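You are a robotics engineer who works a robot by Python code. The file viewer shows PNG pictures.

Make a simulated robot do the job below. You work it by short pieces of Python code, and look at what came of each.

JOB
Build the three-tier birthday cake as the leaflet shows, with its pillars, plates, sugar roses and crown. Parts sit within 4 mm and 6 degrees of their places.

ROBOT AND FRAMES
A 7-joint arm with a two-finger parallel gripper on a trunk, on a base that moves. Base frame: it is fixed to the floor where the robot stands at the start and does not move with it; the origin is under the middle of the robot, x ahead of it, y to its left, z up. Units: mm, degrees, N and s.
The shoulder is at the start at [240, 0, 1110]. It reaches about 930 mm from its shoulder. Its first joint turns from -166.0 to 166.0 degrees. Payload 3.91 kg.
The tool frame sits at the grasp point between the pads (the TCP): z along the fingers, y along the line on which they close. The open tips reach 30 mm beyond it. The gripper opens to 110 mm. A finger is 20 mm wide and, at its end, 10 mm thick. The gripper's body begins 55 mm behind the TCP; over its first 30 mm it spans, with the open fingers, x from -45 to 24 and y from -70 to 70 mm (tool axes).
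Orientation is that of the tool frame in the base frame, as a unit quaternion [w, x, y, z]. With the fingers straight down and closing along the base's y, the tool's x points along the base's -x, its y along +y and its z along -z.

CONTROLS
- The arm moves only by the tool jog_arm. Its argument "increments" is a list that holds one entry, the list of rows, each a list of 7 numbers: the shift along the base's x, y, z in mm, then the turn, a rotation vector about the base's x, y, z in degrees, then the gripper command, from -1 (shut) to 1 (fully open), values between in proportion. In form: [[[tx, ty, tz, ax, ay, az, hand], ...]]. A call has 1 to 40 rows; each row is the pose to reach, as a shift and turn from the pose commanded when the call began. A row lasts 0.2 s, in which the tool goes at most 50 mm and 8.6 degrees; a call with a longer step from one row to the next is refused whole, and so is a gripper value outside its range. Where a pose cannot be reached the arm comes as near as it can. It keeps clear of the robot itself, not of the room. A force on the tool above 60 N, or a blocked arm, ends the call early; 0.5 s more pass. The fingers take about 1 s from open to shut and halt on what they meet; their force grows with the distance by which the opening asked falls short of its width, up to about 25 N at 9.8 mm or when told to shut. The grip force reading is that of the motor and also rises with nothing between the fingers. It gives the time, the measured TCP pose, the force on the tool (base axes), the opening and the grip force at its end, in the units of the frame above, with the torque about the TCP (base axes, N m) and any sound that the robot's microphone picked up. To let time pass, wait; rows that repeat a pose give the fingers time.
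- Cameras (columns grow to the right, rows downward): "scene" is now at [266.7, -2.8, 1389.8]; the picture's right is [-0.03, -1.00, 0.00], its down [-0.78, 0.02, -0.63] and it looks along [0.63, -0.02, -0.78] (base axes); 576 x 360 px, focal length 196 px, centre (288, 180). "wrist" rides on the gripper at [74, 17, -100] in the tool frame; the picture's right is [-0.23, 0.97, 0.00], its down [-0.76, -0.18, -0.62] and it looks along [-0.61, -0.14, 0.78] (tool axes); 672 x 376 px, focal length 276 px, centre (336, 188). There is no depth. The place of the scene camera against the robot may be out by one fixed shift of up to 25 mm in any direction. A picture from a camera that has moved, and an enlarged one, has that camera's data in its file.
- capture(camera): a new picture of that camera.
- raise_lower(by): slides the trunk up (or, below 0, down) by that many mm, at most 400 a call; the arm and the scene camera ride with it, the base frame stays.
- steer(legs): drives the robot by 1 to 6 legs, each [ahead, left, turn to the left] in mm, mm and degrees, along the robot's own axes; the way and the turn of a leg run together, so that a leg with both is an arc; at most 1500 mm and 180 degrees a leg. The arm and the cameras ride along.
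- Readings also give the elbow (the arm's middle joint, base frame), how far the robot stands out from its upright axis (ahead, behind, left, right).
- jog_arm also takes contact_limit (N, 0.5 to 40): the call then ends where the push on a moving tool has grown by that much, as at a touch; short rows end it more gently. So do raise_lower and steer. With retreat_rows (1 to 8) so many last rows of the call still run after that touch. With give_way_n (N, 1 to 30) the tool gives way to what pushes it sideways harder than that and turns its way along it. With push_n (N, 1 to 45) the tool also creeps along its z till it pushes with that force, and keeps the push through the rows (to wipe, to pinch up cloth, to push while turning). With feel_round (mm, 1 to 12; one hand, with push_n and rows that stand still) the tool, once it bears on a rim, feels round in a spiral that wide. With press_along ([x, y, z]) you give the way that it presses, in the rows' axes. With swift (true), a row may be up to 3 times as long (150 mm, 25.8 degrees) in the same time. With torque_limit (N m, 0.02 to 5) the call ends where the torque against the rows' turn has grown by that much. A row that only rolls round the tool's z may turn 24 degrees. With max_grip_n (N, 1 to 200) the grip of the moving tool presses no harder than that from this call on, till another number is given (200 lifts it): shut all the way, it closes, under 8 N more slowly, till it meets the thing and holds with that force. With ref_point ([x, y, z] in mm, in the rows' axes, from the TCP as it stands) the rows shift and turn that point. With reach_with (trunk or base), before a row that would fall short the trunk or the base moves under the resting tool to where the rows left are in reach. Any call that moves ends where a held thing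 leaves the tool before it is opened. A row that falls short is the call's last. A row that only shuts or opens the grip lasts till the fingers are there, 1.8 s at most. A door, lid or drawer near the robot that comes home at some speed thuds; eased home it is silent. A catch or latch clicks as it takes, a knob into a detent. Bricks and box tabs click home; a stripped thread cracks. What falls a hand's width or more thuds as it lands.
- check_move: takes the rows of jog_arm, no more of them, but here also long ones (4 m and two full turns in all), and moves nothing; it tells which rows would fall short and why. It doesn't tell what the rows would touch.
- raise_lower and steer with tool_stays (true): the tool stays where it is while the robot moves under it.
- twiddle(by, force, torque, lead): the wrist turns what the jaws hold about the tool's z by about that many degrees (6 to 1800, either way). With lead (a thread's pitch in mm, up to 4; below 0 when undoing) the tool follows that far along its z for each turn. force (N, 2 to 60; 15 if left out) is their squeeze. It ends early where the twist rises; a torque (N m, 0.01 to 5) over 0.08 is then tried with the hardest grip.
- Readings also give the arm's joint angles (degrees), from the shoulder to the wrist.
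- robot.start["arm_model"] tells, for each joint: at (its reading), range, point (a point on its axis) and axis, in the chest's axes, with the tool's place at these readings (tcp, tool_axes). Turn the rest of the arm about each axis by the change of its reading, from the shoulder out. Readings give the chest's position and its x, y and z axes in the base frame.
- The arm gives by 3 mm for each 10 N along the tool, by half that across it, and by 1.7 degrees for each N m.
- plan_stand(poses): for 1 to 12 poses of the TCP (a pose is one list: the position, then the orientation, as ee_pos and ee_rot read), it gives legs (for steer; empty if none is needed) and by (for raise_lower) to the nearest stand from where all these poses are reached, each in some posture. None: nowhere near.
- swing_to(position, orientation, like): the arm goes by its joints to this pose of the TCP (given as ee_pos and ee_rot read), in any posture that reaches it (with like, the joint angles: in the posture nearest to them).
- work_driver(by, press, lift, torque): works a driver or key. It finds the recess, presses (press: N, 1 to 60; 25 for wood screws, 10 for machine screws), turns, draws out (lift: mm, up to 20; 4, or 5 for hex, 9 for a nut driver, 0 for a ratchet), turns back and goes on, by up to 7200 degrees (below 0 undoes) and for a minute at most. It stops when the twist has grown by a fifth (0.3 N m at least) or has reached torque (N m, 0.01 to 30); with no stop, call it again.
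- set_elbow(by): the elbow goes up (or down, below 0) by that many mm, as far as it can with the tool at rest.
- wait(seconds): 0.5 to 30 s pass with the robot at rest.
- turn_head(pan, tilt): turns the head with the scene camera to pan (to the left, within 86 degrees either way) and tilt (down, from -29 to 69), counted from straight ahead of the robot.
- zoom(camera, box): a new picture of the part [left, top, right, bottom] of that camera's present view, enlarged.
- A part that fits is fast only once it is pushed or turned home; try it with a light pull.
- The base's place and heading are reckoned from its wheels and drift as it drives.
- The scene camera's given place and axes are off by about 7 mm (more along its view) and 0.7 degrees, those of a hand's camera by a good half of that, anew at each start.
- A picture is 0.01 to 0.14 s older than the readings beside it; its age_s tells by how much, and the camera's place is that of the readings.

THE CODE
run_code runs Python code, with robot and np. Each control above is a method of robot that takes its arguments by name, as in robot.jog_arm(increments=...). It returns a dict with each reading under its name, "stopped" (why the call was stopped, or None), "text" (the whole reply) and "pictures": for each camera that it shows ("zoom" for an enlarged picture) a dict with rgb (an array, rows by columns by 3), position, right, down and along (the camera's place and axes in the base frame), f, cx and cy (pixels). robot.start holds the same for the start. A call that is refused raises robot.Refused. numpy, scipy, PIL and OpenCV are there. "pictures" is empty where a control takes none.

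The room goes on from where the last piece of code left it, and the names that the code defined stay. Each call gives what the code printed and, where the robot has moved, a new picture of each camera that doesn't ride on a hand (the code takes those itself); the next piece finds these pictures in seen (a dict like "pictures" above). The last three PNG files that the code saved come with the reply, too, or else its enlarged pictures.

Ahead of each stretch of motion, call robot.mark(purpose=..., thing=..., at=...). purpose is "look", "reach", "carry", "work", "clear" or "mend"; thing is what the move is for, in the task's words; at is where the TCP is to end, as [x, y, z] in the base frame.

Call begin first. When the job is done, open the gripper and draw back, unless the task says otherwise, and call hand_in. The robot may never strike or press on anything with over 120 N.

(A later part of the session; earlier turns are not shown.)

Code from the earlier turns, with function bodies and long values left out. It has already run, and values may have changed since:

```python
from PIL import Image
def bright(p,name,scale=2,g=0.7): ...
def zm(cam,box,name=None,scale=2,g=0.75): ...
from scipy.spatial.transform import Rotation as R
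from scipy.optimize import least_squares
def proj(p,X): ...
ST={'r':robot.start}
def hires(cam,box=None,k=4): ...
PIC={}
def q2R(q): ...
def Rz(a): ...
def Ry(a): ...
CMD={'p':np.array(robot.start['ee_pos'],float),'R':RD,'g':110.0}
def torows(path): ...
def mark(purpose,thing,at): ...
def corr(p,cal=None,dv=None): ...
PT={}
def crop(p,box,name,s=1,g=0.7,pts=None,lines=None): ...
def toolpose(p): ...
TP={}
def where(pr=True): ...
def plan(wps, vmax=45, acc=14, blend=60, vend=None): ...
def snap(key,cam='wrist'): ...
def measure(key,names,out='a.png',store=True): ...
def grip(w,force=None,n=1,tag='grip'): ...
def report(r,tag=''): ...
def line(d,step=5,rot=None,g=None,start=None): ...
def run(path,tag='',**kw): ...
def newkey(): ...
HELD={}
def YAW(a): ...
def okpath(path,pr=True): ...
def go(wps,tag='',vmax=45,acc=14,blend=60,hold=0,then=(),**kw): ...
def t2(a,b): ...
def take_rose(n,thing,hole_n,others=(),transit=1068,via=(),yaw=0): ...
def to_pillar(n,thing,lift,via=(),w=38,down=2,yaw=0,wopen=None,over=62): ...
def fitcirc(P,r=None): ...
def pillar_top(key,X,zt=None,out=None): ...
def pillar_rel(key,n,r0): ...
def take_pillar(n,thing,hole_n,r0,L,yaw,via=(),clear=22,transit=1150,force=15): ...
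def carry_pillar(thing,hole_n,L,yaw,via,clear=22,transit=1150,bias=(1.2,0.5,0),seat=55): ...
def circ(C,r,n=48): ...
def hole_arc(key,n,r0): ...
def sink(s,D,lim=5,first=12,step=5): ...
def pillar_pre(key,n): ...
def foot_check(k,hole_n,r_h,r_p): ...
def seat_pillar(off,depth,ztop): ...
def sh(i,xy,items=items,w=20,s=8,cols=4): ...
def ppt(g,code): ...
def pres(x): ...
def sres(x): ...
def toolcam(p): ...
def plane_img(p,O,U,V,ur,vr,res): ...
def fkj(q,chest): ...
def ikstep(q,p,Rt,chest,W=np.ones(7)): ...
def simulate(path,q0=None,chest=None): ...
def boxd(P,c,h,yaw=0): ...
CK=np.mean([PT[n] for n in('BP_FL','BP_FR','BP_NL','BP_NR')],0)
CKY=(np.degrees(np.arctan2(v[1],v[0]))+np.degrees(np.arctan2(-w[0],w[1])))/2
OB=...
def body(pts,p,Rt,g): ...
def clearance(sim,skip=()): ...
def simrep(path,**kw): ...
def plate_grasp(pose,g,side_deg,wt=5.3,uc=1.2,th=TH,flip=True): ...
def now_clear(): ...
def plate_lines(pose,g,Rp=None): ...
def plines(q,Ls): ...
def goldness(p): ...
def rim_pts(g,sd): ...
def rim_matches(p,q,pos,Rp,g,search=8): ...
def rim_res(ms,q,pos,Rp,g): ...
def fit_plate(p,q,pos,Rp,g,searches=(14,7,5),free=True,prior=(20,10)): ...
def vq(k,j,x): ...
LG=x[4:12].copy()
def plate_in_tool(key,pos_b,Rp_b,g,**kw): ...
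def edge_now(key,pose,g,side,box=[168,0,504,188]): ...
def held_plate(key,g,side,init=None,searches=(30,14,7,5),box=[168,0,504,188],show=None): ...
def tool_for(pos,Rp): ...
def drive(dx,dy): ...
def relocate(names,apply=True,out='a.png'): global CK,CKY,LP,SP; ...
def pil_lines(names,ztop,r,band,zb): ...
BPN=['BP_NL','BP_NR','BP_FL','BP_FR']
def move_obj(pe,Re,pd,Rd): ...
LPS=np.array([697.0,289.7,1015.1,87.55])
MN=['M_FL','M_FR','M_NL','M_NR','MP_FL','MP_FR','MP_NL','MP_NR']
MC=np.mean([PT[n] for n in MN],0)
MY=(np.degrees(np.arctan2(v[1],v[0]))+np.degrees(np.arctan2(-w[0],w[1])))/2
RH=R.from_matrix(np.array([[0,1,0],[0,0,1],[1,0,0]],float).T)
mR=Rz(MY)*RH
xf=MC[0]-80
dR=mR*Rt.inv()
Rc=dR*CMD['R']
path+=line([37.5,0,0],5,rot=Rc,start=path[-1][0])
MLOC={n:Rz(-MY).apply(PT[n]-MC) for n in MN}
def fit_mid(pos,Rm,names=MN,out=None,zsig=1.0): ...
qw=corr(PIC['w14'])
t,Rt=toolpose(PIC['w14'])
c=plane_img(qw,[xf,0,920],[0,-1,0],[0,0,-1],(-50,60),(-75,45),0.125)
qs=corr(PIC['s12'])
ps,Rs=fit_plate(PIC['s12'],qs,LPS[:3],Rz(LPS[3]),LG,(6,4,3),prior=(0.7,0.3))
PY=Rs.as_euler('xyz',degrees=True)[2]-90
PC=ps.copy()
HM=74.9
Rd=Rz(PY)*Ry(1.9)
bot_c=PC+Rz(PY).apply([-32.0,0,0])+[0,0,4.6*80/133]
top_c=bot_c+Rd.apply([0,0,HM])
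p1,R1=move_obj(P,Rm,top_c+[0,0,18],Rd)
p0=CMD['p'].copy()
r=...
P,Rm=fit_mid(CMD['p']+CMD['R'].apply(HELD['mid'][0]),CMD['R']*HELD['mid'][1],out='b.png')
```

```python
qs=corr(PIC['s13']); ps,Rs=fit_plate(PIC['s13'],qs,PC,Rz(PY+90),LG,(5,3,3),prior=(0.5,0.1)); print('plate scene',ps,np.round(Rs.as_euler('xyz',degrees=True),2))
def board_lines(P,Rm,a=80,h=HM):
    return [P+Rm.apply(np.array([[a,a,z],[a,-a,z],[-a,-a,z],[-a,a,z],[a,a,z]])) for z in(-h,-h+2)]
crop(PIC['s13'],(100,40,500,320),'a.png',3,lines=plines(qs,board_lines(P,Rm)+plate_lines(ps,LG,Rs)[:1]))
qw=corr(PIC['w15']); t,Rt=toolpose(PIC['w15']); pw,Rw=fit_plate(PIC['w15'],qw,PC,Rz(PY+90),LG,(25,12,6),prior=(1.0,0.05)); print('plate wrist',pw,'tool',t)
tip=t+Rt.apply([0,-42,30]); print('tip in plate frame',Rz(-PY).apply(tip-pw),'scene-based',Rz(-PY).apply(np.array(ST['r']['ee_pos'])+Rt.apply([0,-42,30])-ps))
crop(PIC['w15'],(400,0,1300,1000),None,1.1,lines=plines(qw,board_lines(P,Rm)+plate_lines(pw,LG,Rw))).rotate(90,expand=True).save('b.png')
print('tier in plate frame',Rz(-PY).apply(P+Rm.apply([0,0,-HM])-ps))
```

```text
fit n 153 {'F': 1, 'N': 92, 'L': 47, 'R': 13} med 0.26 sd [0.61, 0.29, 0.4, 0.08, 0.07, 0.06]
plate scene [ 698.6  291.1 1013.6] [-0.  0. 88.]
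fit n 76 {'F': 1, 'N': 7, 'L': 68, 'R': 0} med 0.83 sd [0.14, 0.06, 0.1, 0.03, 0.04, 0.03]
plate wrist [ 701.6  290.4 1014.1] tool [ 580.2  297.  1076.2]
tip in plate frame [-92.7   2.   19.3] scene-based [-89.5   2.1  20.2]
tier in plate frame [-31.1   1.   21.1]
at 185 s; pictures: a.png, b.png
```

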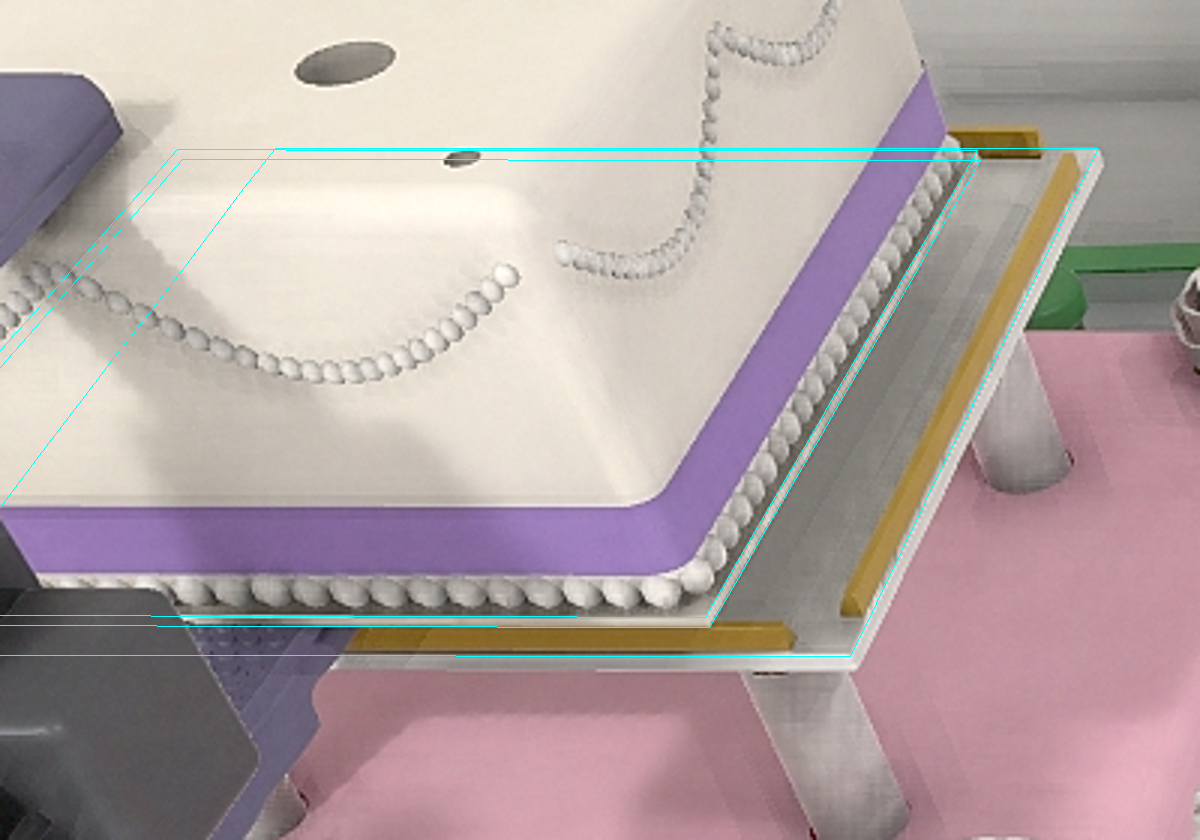

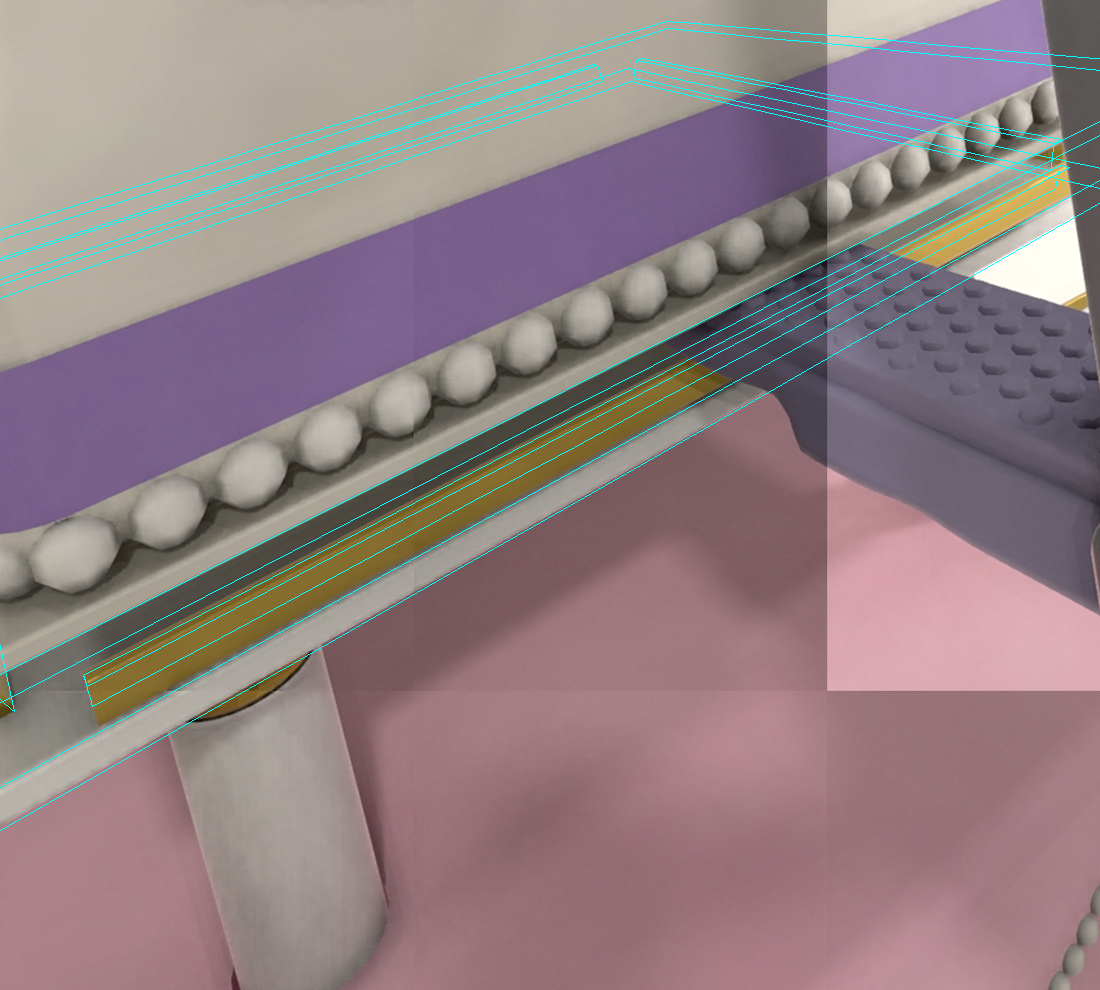

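```python
s=Rz(PY).apply([-0.5,-1.0,0]); path=line(s+[0,0,-10],5); path+=line([0,0,-12.5],2.1,start=path[-1][0])
r=run(path,'set down',contact_limit=9)
P,Rm=fit_mid(P+s+[0,0,-18],Rm); print('tier in plate frame',Rz(-PY).apply(P+Rm.apply([0,0,-HM])-ps))
PIC['s13']=hires('scene',[134,84,230,144],6); bright(PIC['s13'],'a.png',2)
z=zm('wrist',[150,0,400,188]); Image.fromarray(z['rgb']).rotate(90,expand=True).resize((677,1210),Image.LANCZOS).save('c.png')
```

```text
set down t=187.7 pos=[579.4, 295.0, 1059.4] err=[-1.2  0.4  0. ] rerr=[-0.26, 0.35, 0.15] F=[-1.4, 0.3, -3.7] T=[0.05, 0.66, 0.0] op=74.9 ff=24.7 stop=stopped in row 9: the force on the tool changed by as much as was asked; th
    stops so far: 1
tier [ 668.5  291.  1092.9] [-0.0, 1.07, -1.94] n 8 res 0.4
tier in plate frame [-31.5  -1.1   4.4]
at 188 s; pictures: scene, a.png, c.png
```

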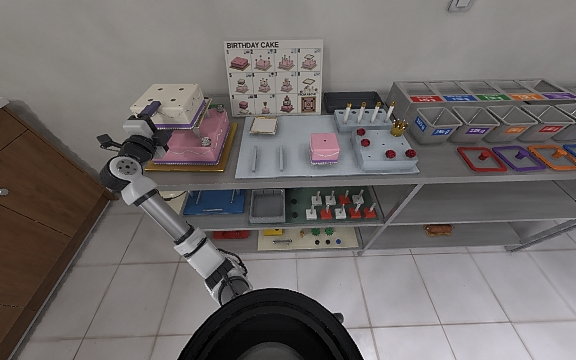

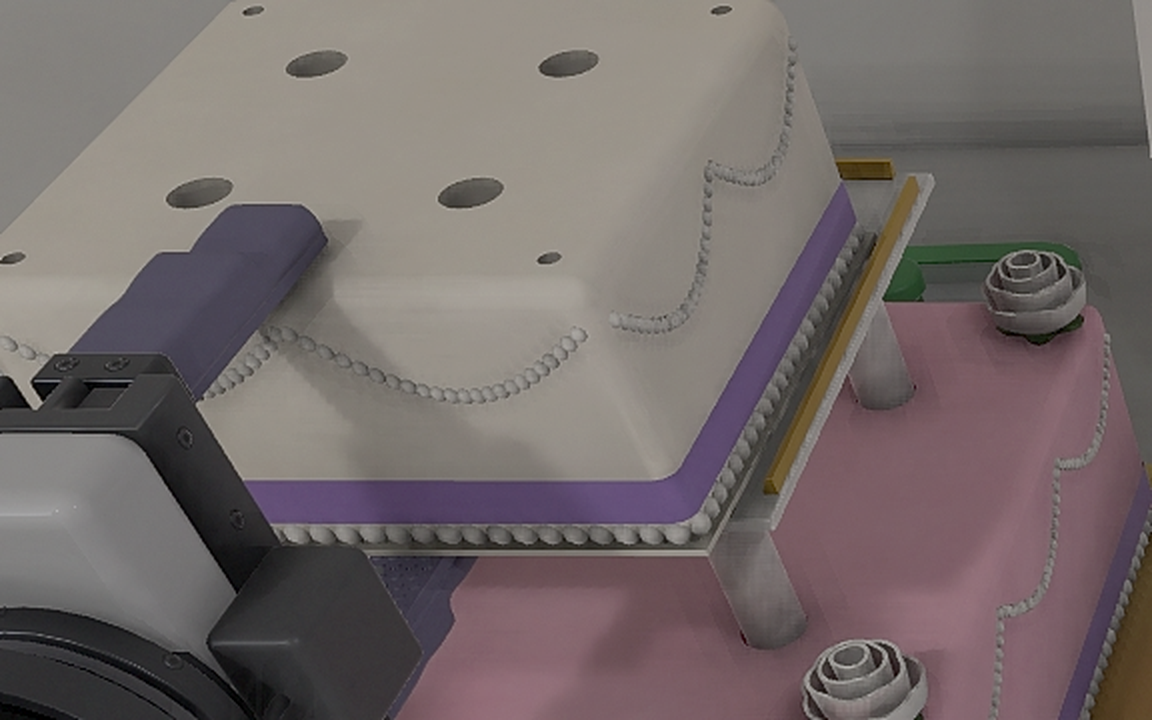

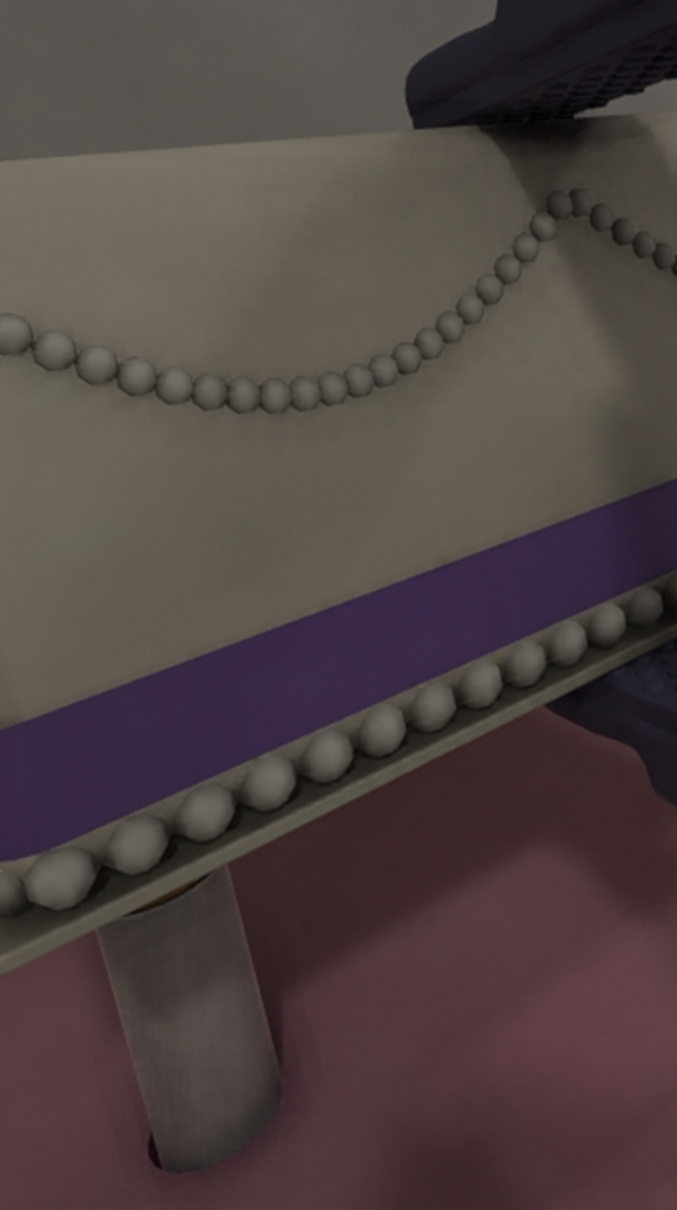

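```python
piv=ps+Rz(PY).apply([-85,0,4.6]); dR=R.from_rotvec(np.radians(1.5)*Rz(PY).apply([0,1,0])); p1=piv+dR.apply(CMD['p']-piv)+[0,0,-0.5]
r=go([(p1,dR*CMD['R'])],'lay',vmax=4,acc=3,hold=2)
grip(100,tag='open')
P,Rm=fit_mid(P+[0,0,-1],Rm); print('tier in plate frame',Rz(-PY).apply(P+Rm.apply([0,0,-HM])-ps))
PIC['s13']=hires('scene',[134,84,230,144],6); bright(PIC['s13'],'a.png',2)
t=where(); print(np.round(np.degrees((TP['R']*(Rz(PY)*RH).inv()).as_rotvec()),2))
```

```text
lay t=188.8 pos=[580.6, 294.2, 1060.1] err=[-1.1 -0.3  0.4] rerr=[-0.23, -0.06, 0.32] F=[-0.3, 0.5, -2.2] T=[-0.03, 0.41, 0.0] op=74.9 ff=25.2 stop=None
    mean force: [-0.13, 0.21, -1.63] | stops so far: 1
    q [-42.3, 32.0, -5.8, 103.9, 124.3, 66.4, -52.9]
open t=190.7 pos=[579.6, 296.1, 1056.0] err=[-2.1  1.6 -3.7] rerr=[-0.1, 0.97, 0.32] F=[0.0, -0.6, -0.3] T=[0.05, 0.03, -0.02] op=99.8 ff=0.1 stop=None
    mean force: [0.03, 0.31, -0.5] | stops so far: 1
none MP_NL
tier [ 670.5  291.7 1092.3] [-0.04, 2.13, -1.81] n 7 res 0.16
tier in plate frame [-30.9  -0.4   3.8]
   tcp [580.37, 295.37, 1056.84] off [-1.36, 0.82, -2.91] rot [-0.1, 0.9, 0.35] cam-ee [ 73.   18.2 -99.3]
[-0.  3. -0.]
at 191 s; pictures: scene, a.png
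```

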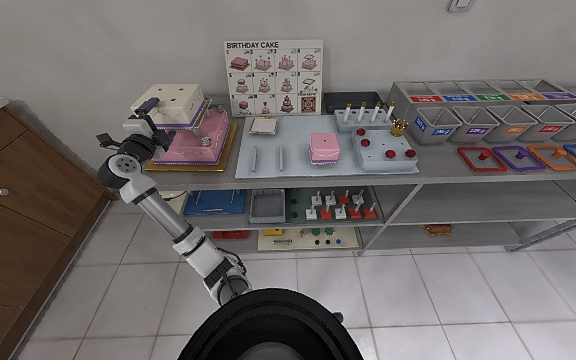

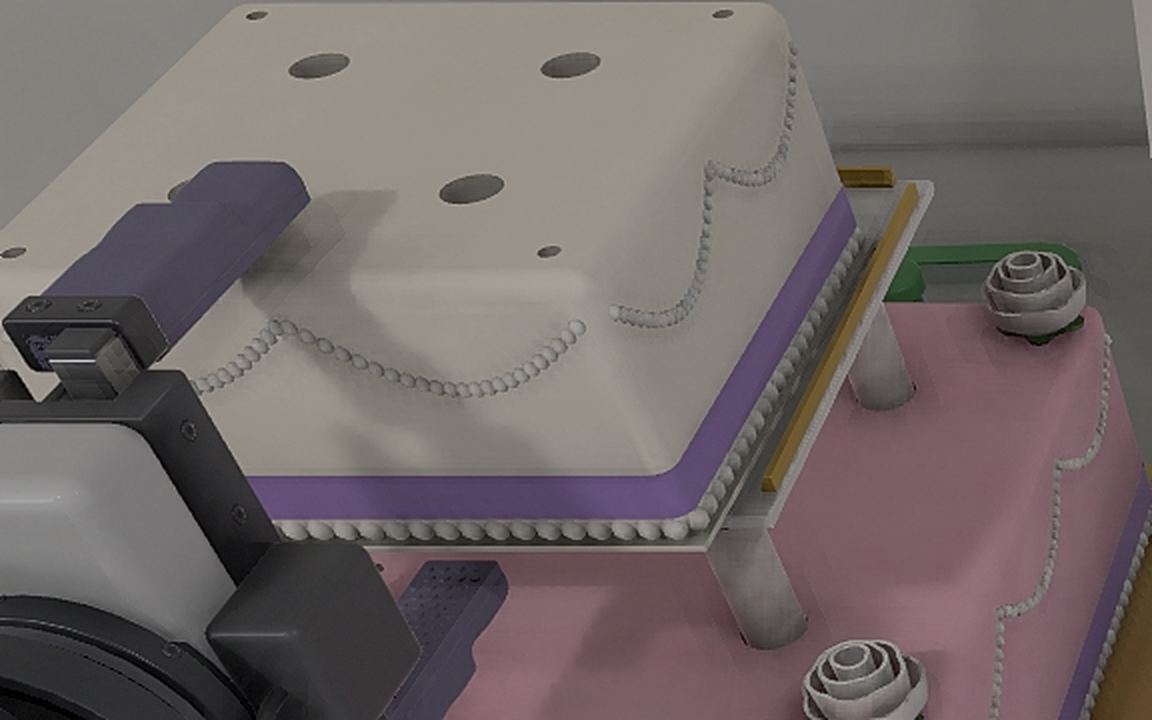

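```python
F=Rz(PY); tcp=(TP['p']+np.array(ST['r']['ee_pos']))/2; off=tcp-CMD['p']; Rc=(F*RH*TP['R'].inv())*CMD['R']
def pf(x,y,z): return np.r_[ps[:2],0]+F.apply([x,y,0])+[0,0,z]
print('tcp in plate frame',F.inv().apply(tcp-ps))
mark('work','middle tier',pf(-105,-0.3,1090))
off[2]=-1.5
go([(pf(-150,-0.3,1058)-off,Rc),(pf(-150,-0.3,1091)-off,),(pf(-142,-0.3,1091)-off,)],'behind',vmax=20,acc=8,blend=12)
t=where(); print('tcp in plate frame',F.inv().apply(t-ps),F.inv().apply(np.array(ST['r']['ee_pos'])-ps))
x0=(F.inv().apply(t-ps)[0]+F.inv().apply(np.array(ST['r']['ee_pos'])-ps)[0])/2
r=run(line(F.apply([-104-x0,0,0]),4),'push',contact_limit=14)
P,Rm=fit_mid(pf(0,0,1089.5),F); print('tier in plate frame',Rz(-PY).apply(P+Rm.apply([0,0,-HM])-ps))
PIC['s13']=hires('scene',[134,84,230,144],6); bright(PIC['s13'],'a.png',2)
```

```text
tcp in plate frame [-118.7    0.4   42.8]
behind t=192.4 pos=[557.4, 295.4, 1089.2] err=[-1.   0.7 -3.3] rerr=[-0.4, 0.85, 0.39] F=[-0.7, 0.0, 0.0] T=[-0.02, 0.0, -0.05] op=99.8 ff=0.1 stop=None
    stops so far: 1
    q [-43.6, 32.6, -6.6, 107.7, 123.1, 68.6, -55.4]
   tcp [557.06, 296.03, 1090.17] off [-1.33, 1.35, -2.33] rot [-0.37, 0.75, 0.38] cam-ee [  74.3   18.3 -100.4]
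tcp in plate frame [-141.6   -0.1   76.6] [-141.2   -0.7   75.6]
push t=194.7 pos=[591.8, 295.5, 1088.8] err=[-4.   2.2 -3.7] rerr=[-0.23, 1.02, 0.33] F=[-6.4, -0.3, 0.3] T=[0.03, 0.29, -0.07] op=99.8 ff=0.1 stop=None
    stops so far: 1
none M_NL
tier [ 702.6  290.8 1089.4] [-0.02, 0.08, -2.45] n 7 res 0.24
tier in plate frame [ 4.  -0.2  0.9]
at 195 s; pictures: scene, a.png
```

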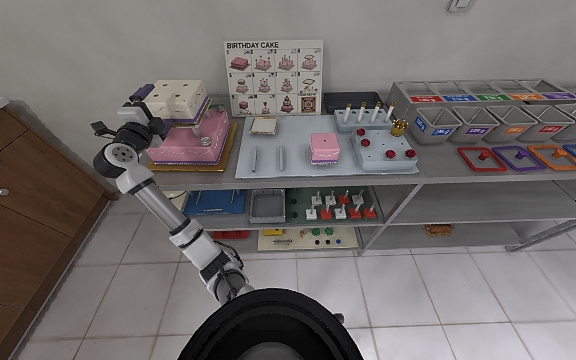

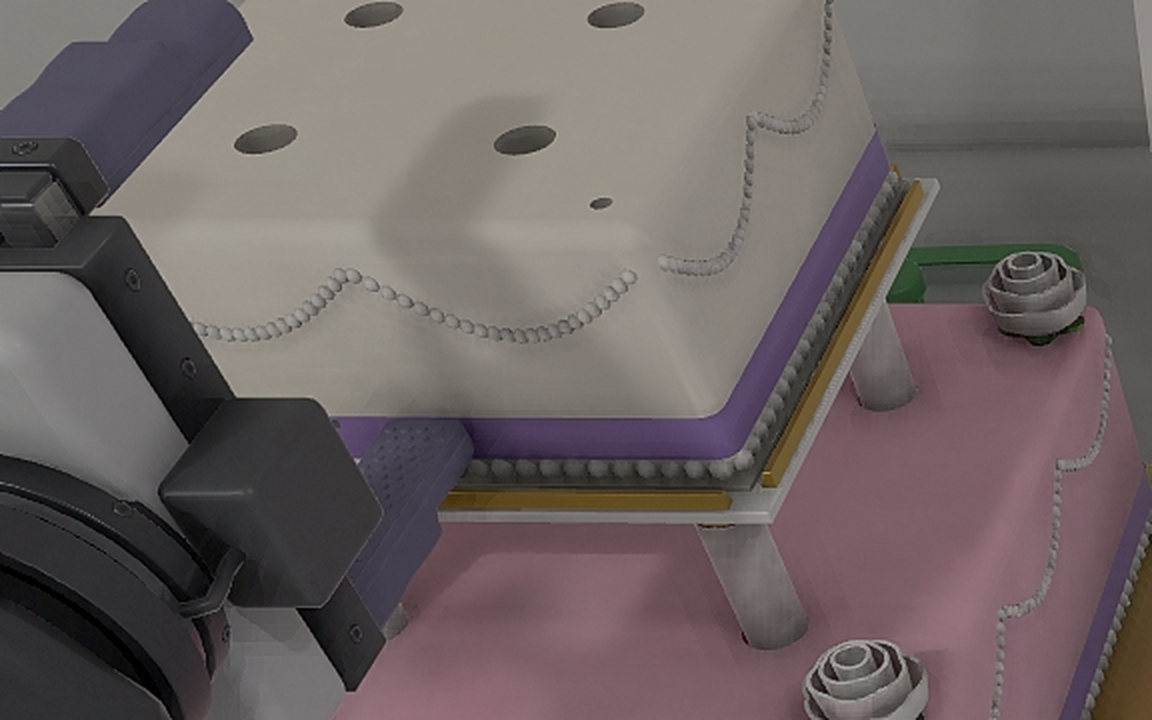

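```python
mark('clear','middle tier',CMD['p']+F.apply([-30,0,0]))
go([(CMD['p']+F.apply([-30,0,0]),)],'back',vmax=20,acc=8)
PIC['s14']=hires('scene',[134,74,230,194],6); qs=corr(PIC['s14'])
P,Rm=fit_mid(pf(2,0,1089.5),F)
p2,R2=fit_plate(PIC['s14'],qs,ps,Rz(PY+90),LG,(5,3,3),prior=(1.0,0.3)); print('plate',p2,np.round(R2.as_euler('xyz',degrees=True),2),'was',ps,'cake',CK,CKY)
crop(PIC['s14'],(0,0,576,560),'a.png',2,lines=plines(qs,board_lines(P,Rm)[1:]+plate_lines(p2,LG,R2)[:1]+pil_lines(BPN,955.7,9.6,0,955.7)))
PIC['w16']=hires('wrist',[0,0,336,282],4); qw=corr(PIC['w16'])
crop(PIC['w16'],(0,0,1344,1128),None,0.9,lines=plines(qw,board_lines(P,Rm)[1:]+plate_lines(p2,LG,R2)[:1]+pil_lines(BPN[:2],955.7,9.6,0,955.7))).rotate(90,expand=True).save('b.png')
```

```text
back t=196.0 pos=[565.2, 294.3, 1088.0] err=[-0.6 -0.1 -4.5] rerr=[-0.35, 0.79, 0.45] F=[-0.4, 0.1, -0.5] T=[0.03, -0.01, 0.01] op=99.8 ff=0.0 stop=None
    stops so far: 1
    q [-43.3, 33.0, -6.1, 106.8, 123.6, 67.7, -55.4]
none M_NL
tier [ 700.6  291.1 1089.3] [-0.03, 0.01, -2.23] n 7 res 0.11
fit n 145 {'F': 1, 'N': 92, 'L': 52, 'R': 0} med 0.46 sd [0.8, 0.36, 0.53, 0.12, 0.11, 0.1]
plate [ 698.9  291.3 1014.1] [ 0.1  0.1 87.8] was [ 698.6  291.1 1013.6] cake [698.3 290.6 955.7] -2.4159557724001397
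at 196 s; pictures: scene, a.png, b.png
```

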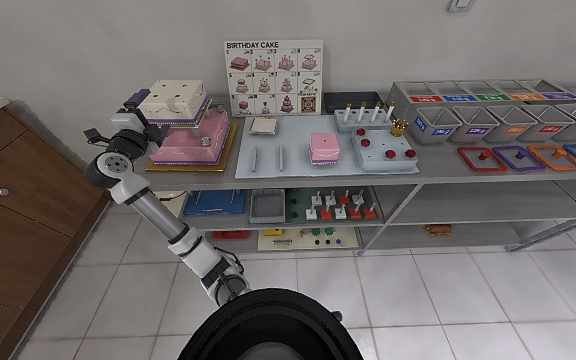

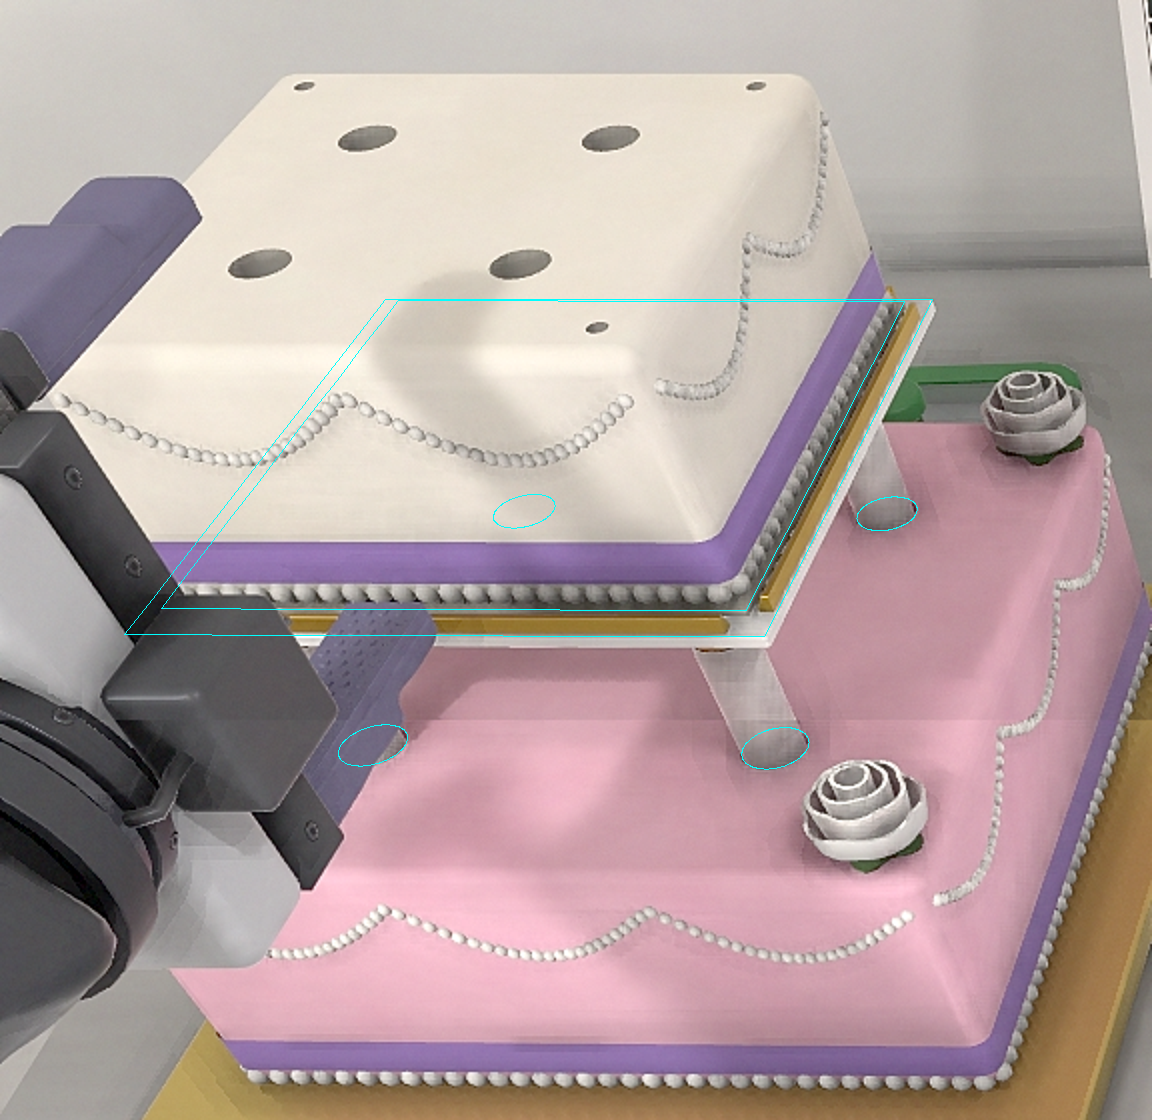

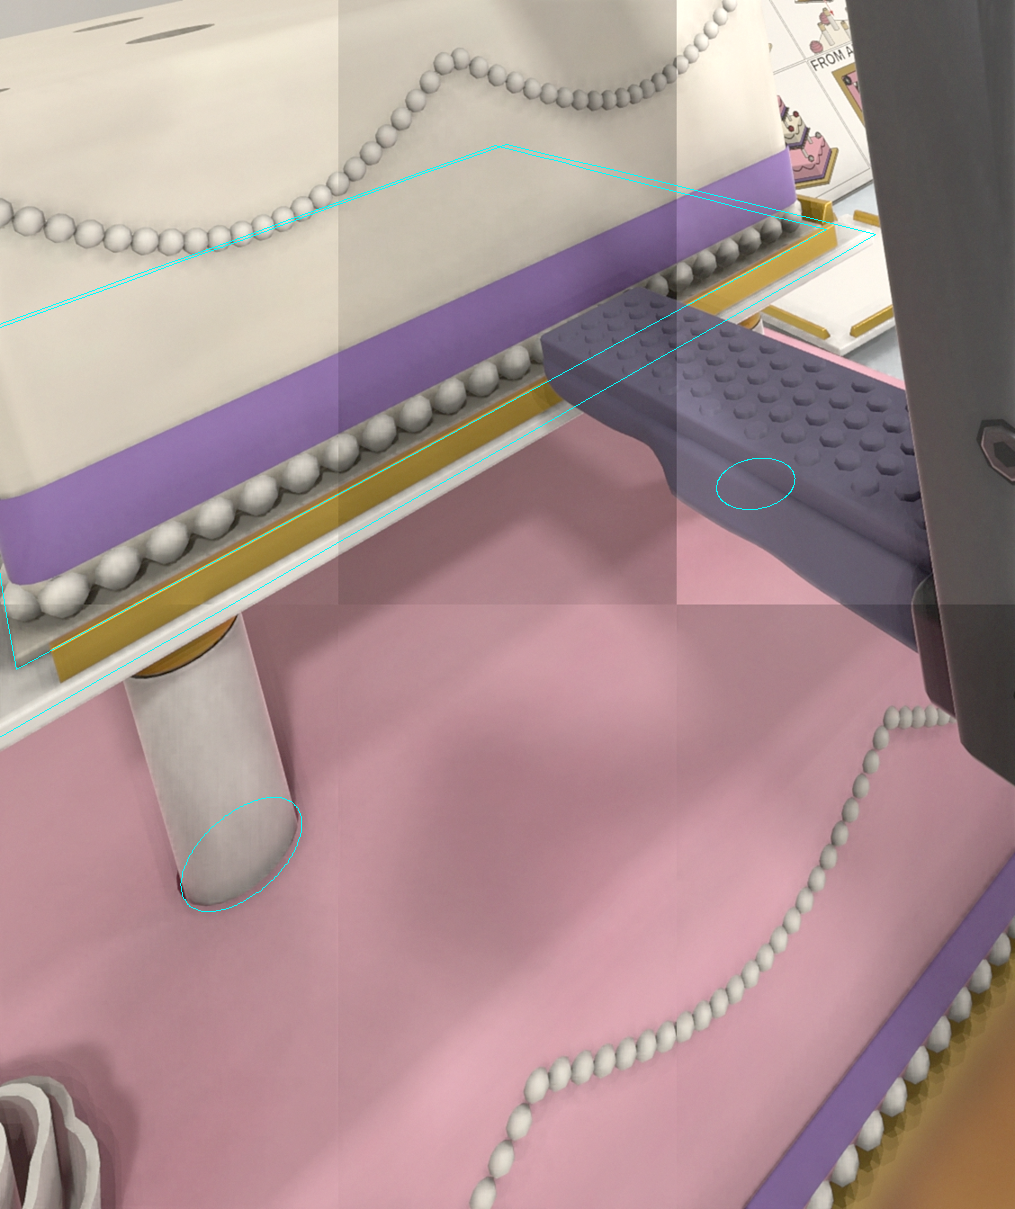

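```python
MC=P.copy(); MY=-2.25
OB.pop('mid'); OB['midtier']=((*MC[:2],1064),(87,87,50),CKY); OB['top']=((605,-212,915),(48,48,36),0)
p0=CMD['p'].copy()
wps=[(p0+[-70,0,10],),((450,0,1090),Ry(50)*RH),((369,-347,1050),YAW(-90),50)]
sim=simrep(plan(wps)); okpath(plan(wps))
q=sim[-1][0]; ch=np.array([190.6,-80,1163])
sv=dict(CMD); CMD['p']=np.array([622,-367,1050.]); CMD['R']=YAW(-90)
tour=[((622,-367,946),),((622,-367,1100),),((680,0,1200),),((768,353,1200),),((768,353,1122),),((768,353,1200),),((776,-501,1100),),((776,-501,986),),((776,-501,1150),),((736,324,1260),),((700,291,1300),)]
simrep(plan(tour),q0=q,chest=ch); CMD.update(sv)
print(robot.check_move(increments=[torows([(np.array([369,-347,1050.]),YAW(-90),50)])])['text'])
```

```text
rows 20 max err 11.5 q end [ -19.6  124.    93.   112.4   56.    74.3 -172. ] 
  min [ -62.3   29.4   -8.2  107.8   56.    68.5 -172. ] max [-19.6 124.   93.  140.4 142.6 115.  -55.3] elbow [ 330.6    6.9 1317.7]
   [((89.6, 0), ('body', 'bottom')), ((109.6, 0), ('body', 'plate')), ((111.9, 0), ('body', 'midtier')), ((128.1, 0), ('body', 'pillars')), ((135.3, 0), ('wrist', 'midtier')), ((138.8, 0), ('wrist', 'bottom'))]
CHECK: would fall short: row 15, 16, 17, 18, 19, 20 (row 15: joint 2, 7 at its end (1 is at the shoulder); short by 35.0 mm and 3.0 degrees; another posture of the arm reaches the last pose; with reach_with the robot looks for a place from which the rows are in reach)
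rows 75 max err 26.1 q end [-78.6 118.7  74.9  62.9  69.1 115.  -82.9] 
  min [ -79.4  101.8   68.1   51.    55.4   54.5 -172. ] max [ 10.1 124.  115.1 119.7  82.2 115.  -74.7] elbow [ 385.6  218.4 1341.5]
   [((67.8, 3), ('body', 'roses')), ((81.5, 48), ('body', 'thin')), ((85.4, 25), ('body', 'midtier')), ((86.2, 3), ('wrist', 'roses')), ((103.7, 48), ('wrist', 'thin')), ((107.6, 25), ('wrist', 'midtier'))]
would fall short: row 1 (row 1: joint 6, 7 at its end (1 is at the shoulder); short by 181.0 mm and 24.0 degrees; another posture of the arm reaches the last pose; with reach_with the robot looks for a place from which the rows are in reach)
at 196 s; pictures: scene
```

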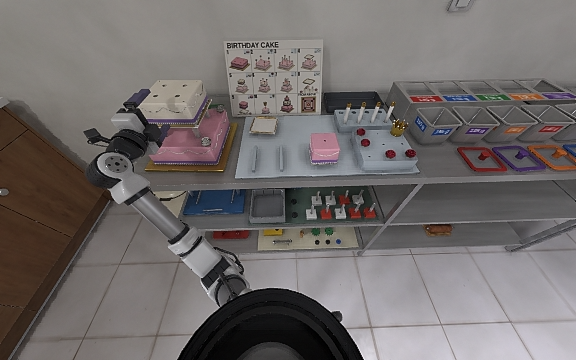

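```python
ch0=np.array(ST['r']['chest position'])-[0,0,2.5]
qb,e,pts=ikstep(ST['r']['joint angles'],p0+[-70,0,10],CMD['R'],ch0); print(qb,e)
def trace(qa,qb,ch,n=11):
    out=[]
    for t in np.linspace(0,1,n):
        q=qa+(qb-qa)*t; p,Rt,pts,J=fkj(q,ch); out.append((q,0,pts,p,R.from_matrix(Rt),0)); print('  ',p,Rt[:,2],'elbow',pts[3])
    print(clearance(out))
for seed in ([95,100,-85,110,-75,90,-85],[95,100,-85,110,105,-90,95]):
    qt,e,pts=ikstep(seed,np.array([369,-347,1050.]),YAW(-90),ch0); print(qt,e); trace(qb,qt,ch0)
    sv=dict(CMD); CMD['p']=np.array([622,-367,1050.]); CMD['R']=YAW(-90); simrep(plan(tour),q0=qt,chest=ch); CMD.update(sv)
```

```text
[-47.6  30.1  -8.8 115.5 119.   74.7 -57.6] 2.382419930796765e-05
[ 99.6 106.1 -79.6 112.3 -71.2  93.1 -75.3] 0.00012198723250276305
   [ 495.8  294.4 1102.5] [ 1. -0.  0.] elbow [174.8  98.9 824.1]
   [ 516.3  166.  1208.7] [ 0.8 -0.5  0.3] elbow [238.9  81.9 854. ]
   [ 475.    55.6 1298.6] [ 0.4 -0.7  0.5] elbow [297.3  39.6 887.9]
   [ 394.1   -8.3 1359.1] [-0.1 -0.8  0.6] elbow [340.7 -24.5 925.3]
   [ 311.   -16.7 1380.8] [-0.6 -0.5  0.6] elbow [ 361.8 -103.6  965.3]
   [ 262.5   14.1 1361.4] [-0.9 -0.1  0.4] elbow [ 356.2 -189.  1007.2]
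   [ 268.1   46.9 1306.5] [-0.9  0.4  0.1] elbow [ 323.2 -270.8 1050.5]
   [ 319.4   39.6 1229.4] [-0.7  0.7 -0.3] elbow [ 265.4 -339.7 1094.4]
   [ 382.   -34.7 1148.6] [-0.3  0.7 -0.6] elbow [ 188.9 -388.  1138.3]
   [ 410.3 -174.3 1083.4] [-0.   0.4 -0.9] elbow [ 101.7 -410.6 1181.6]
   [ 369. -347. 1050.] [-0. -0. -1.] elbow [  13.4 -405.6 1223.9]
[((92.7, 3), ('elbow', 'table')), ((107.7, 3), ('upper', 'table')), ((109.7, 3), ('fore', 'table')), ((111.7, 1), ('body', 'midtier')), ((112.4, 4), ('elbow', 'mat')), ((127.4, 4), ('upper', 'mat'))]
rows 75 max err 0.2 q end [ -4.6 124.  -83.1  62.9 -61.2 110.1 -15.2] 
  min [ -15.4   98.3 -100.8   51.   -83.6   84.3 -101.1] max [ 99.8 124.  -71.4 119.7 -52.1 110.1 -15.2] elbow [ 583.   -21.5 1365.3]
   [((67.8, 3), ('body', 'roses')), ((81.5, 48), ('body', 'thin')), ((85.4, 25), ('body', 'midtier')), ((90.1, 3), ('wrist', 'roses')), ((103.7, 48), ('wrist', 'thin')), ((107.6, 25), ('wrist', 'midtier'))]
[ 99.6 106.1 -79.6 112.3 108.8 -93.1 104.7] 0.00011890181239004065
   [ 495.8  294.4 1102.5] [ 1. -0.  0.] elbow [174.8  98.9 824.1]
   [ 531.4  249.5 1232.8] [ 0.9 -0.1  0.4] elbow [238.9  81.9 854. ]
   [ 526.7  206.4 1344. ] [ 0.7 -0.   0.7] elbow [297.3  39.6 887.9]
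   [ 498.1  183.4 1417.2] [0.4 0.2 0.9] elbow [340.7 -24.5 925.2]
   [ 472.1  182.2 1440.8] [0.2 0.4 0.9] elbow [ 361.8 -103.6  965.2]
   [ 470.8  184.6 1413.3] [0.1 0.7 0.7] elbow [ 356.2 -189.  1007.2]
   [ 497.5  161.  1344.1] [0.2 0.9 0.3] elbow [ 323.2 -270.8 1050.4]
   [ 532.1   86.6 1251.3] [ 0.4  0.9 -0.2] elbow [ 265.4 -339.7 1094.3]
   [ 539.6  -42.  1157.8] [ 0.5  0.7 -0.6] elbow [ 188.8 -388.  1138.2]
   [ 488.5 -200.7 1085.4] [ 0.3  0.3 -0.9] elbow [ 101.7 -410.6 1181.6]
   [ 369. -347. 1050.] [-0. -0. -1.] elbow [  13.3 -405.6 1223.8]
[((92.7, 3), ('elbow', 'table')), ((101.8, 1), ('body', 'midtier')), ((107.7, 3), ('upper', 'table')), ((109.7, 3), ('fore', 'table')), ((112.4, 4), ('elbow', 'mat')), ((127.4, 4), ('upper', 'mat'))]
rows 75 max err 0.2 q end [  -4.6  124.   -83.1   62.9  118.8 -110.1  164.8] 
  min [ -15.4   98.2 -100.8   51.    96.4 -110.1   78.9] max [ 99.8 124.  -71.4 119.7 127.9 -84.3 164.8] elbow [ 583.   -21.5 1365.3]
   [((67.8, 3), ('body', 'roses')), ((81.5, 48), ('body', 'thin')), ((85.4, 25), ('body', 'midtier')), ((90.1, 3), ('wrist', 'roses')), ((103.7, 48), ('wrist', 'thin')), ((107.6, 25), ('wrist', 'midtier'))]
at 196 s; pictures: none, as the robot has not moved
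```

```python
mark('clear','middle tier',p0+[-70,0,10])
go([(p0+[-70,0,10],None,50)],'back',vmax=30)
mark('reach','red sugar rose',PT['rML']+[0,0,10])
r=robot.set_elbow(by=300); report(r,'elbow'); print(r['joint angles'],r['elbow'])
CMD['p']=np.array(r['ee_pos'],float)+[0.5,-0.3,0.5]; CMD['R']=q2R(r['ee_rot'])
wps=[((450,0,1095),Ry(50)*RH),((369,-347,1050),YAW(-90),50)]
sim=simrep(plan(wps)); print(okpath(plan(wps)))
```

```text
back t=197.5 pos=[493.9, 295.4, 1099.2] err=[-1.9  1.  -3.3] rerr=[-0.35, 0.79, 0.45] F=[-0.9, -0.2, 0.3] T=[-0.01, 0.0, -0.03] op=50.4 ff=0.1 stop=None
    stops so far: 1
    q [-47.8, 29.5, -8.4, 115.9, 119.7, 74.9, -58.2]
elbow t=200.5 pos=[494.0, 295.9, 1099.6] err=[-1.8  1.5 -2.9] rerr=[-0.29, 0.74, 0.39] F=[-0.4, 1.3, -0.5] T=[0.01, -0.01, 0.0] op=50.4 ff=0.0 stop=None
    out of reach, approached as far as the arm can: row 1 | stops so far: 1
[-112.9, 83.1, 88.8, 115.8, 102.3, 3.9, -96.9] [-69.0, 280.8, 1075.1]
rows 18 max err 11.6 q end [ -19.9  124.    92.8  112.6   56.    74.4 -172. ] 
  min [-113.2   76.1   67.4  112.6   56.    10.7 -172. ] max [-19.9 124.   92.8 140.3 119.5  82.  -98. ] elbow [ 331.4    7.2 1317.1]
   [((152.5, 0), ('body', 'bottom')), ((174.4, 0), ('body', 'midtier')), ((174.7, 17), ('body', 'roses')), ((174.9, 0), ('body', 'plate')), ((179.5, 0), ('body', 'table')), ((193.6, 0), ('body', 'pillars'))]
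CHECK: would fall short: row 13, 14, 15, 16, 17, 18 (row 13: joint 2, 7 at its end (1 is at the shoulder); short by 25.0 mm and 2.0 degrees; another posture of the arm reaches the last pose; with reach_with the robot looks for a place from which the rows are in reach)
False
at 201 s; pictures: scene
```

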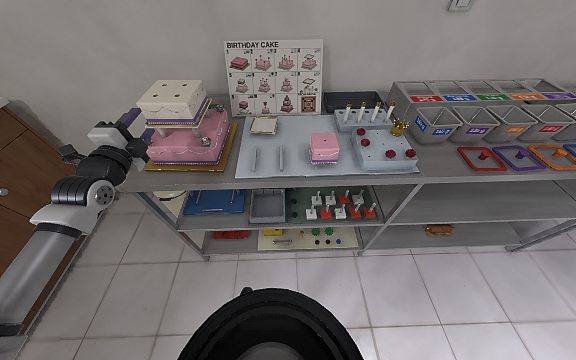

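```python
wps=[((450,20,1095),Rz(-25)*Ry(50)*RH),((369,-327,1045),YAW(180),50)]
sim=simrep(plan(wps))
sv=dict(CMD); CMD['p']=np.array([622,-367,1050.]); CMD['R']=YAW(180); simrep(plan(tour),q0=sim[-1][0],chest=[190.6,-100,1163]); CMD.update(sv)
mark('reach','red sugar rose',PT['rML']+[0,0,10])
r=go(wps,'turn down'); print(r['elbow'],r['trunk travel left (down, up)'])
```

```text
rows 21 max err 0.0 q end [-23.5 123.2  89.6 115.3  59.2  76.8 -88.2] 
  min [-113.9   85.2   73.7  115.3   59.2    4.5 -105.4] max [-23.5 124.   89.6 135.1 101.2  76.8 -88.2] elbow [ 327.8   26.5 1314.7]
   [((152.3, 0), ('body', 'bottom')), ((170.4, 4), ('body', 'midtier')), ((174.7, 0), ('body', 'plate')), ((178.2, 6), ('cam', 'midtier')), ((179.1, 0), ('body', 'table')), ((188.8, 20), ('cam', 'roses'))]
rows 75 max err 0.2 q end [-77.5 119.   76.9  58.5  70.1 115.   11.2] 
  min [-80.2 102.3  68.1  44.4  55.6  66.4 -93.9] max [  6.3 124.  103.6 120.8  83.1 115.   20. ] elbow [ 391.3  196.2 1342. ]
   [((67.8, 3), ('body', 'roses')), ((81.6, 48), ('body', 'thin')), ((85.4, 25), ('body', 'midtier')), ((86.2, 3), ('body', 'top')), ((90.1, 3), ('wrist', 'roses')), ((92.5, 3), ('cam', 'thin'))]
turn down t=205.2 pos=[369.2, -327.2, 1044.4] err=[ 0.2 -0.2 -0.6] rerr=[0.34, 0.23, 0.23] F=[-0.1, 0.2, -0.4] T=[-0.02, 0.0, -0.02] op=50.4 ff=0.0 stop=None
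    stops so far: 1
    q [-21.4, 108.2, 81.1, 114.8, 69.6, 90.5, -94.9]
[369.2, 30.8, 1231.4] [-635.0, 47.0]
at 205 s; pictures: scene
```

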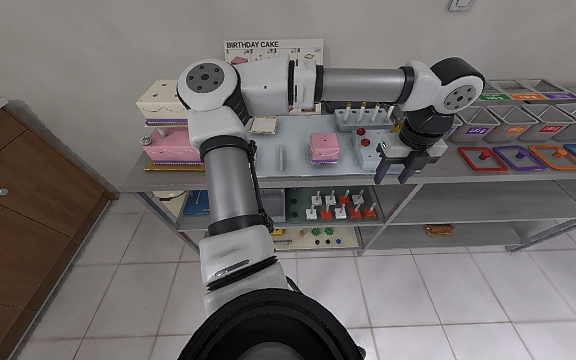

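```python
drive(253,-40)
z0=ST['r']['chest position'][2]; r=robot.raise_lower(by=42); CMD['p']=CMD['p']+[0,0,42]; report(r,'trunk'); print(r['chest position'],r['trunk travel left (down, up)'])
x=relocate(['T','rNM','rNR','rW_NR','M_NR','MP_NR','M_NL','MP_NL'],apply=False)
PIC['w17']=hires('wrist',[0,0,672,282],3); bright(PIC['w17'],'b.png',0.7)
```

```text
steer t=207.4 pos=[628.4, -364.9, 1044.4] err=[ 2.5  1.7 -0.6] rerr=[0.23, 0.23, 0.46] F=[0.3, -0.1, -0.1] T=[-0.03, 0.01, -0.01] op=50.4 ff=0.0 stop=None
    stops so far: 1
[54.9, -100.8, 0.5] [194.4, -100.7, 1116.8] [[1.0, 0.0067, -0.0006], [-0.0067, 1.0, 0.0001], [0.0006, 0.0, 1.0]]
trunk t=208.3 pos=[627.7, -365.9, 1086.1] err=[ 1.8  0.7 -0.9] rerr=[0.23, 0.11, 0.46] F=[-0.3, 1.1, 0.1] T=[0.01, 0.03, -0.01] op=50.4 ff=0.1 stop=None
    stops so far: 1
[194.4, -100.2, 1160.4] [-676.0, 7.0]
none rNM
none rNR
shift [3.59, 0.58, 0.15, -0.02] {'T': [0.4, -0.2], 'rW_NR': [-2.4, -0.1], 'M_NR': [0.1, 0.0], 'MP_NR': [0.0, 0.1], 'M_NL': [0.2, -0.0], 'MP_NL': [0.1, 0.1]}
tile mismatch 0 1 0.5
tile mismatch 2 1 0.5
at 208 s; pictures: scene, a.png, b.png
```

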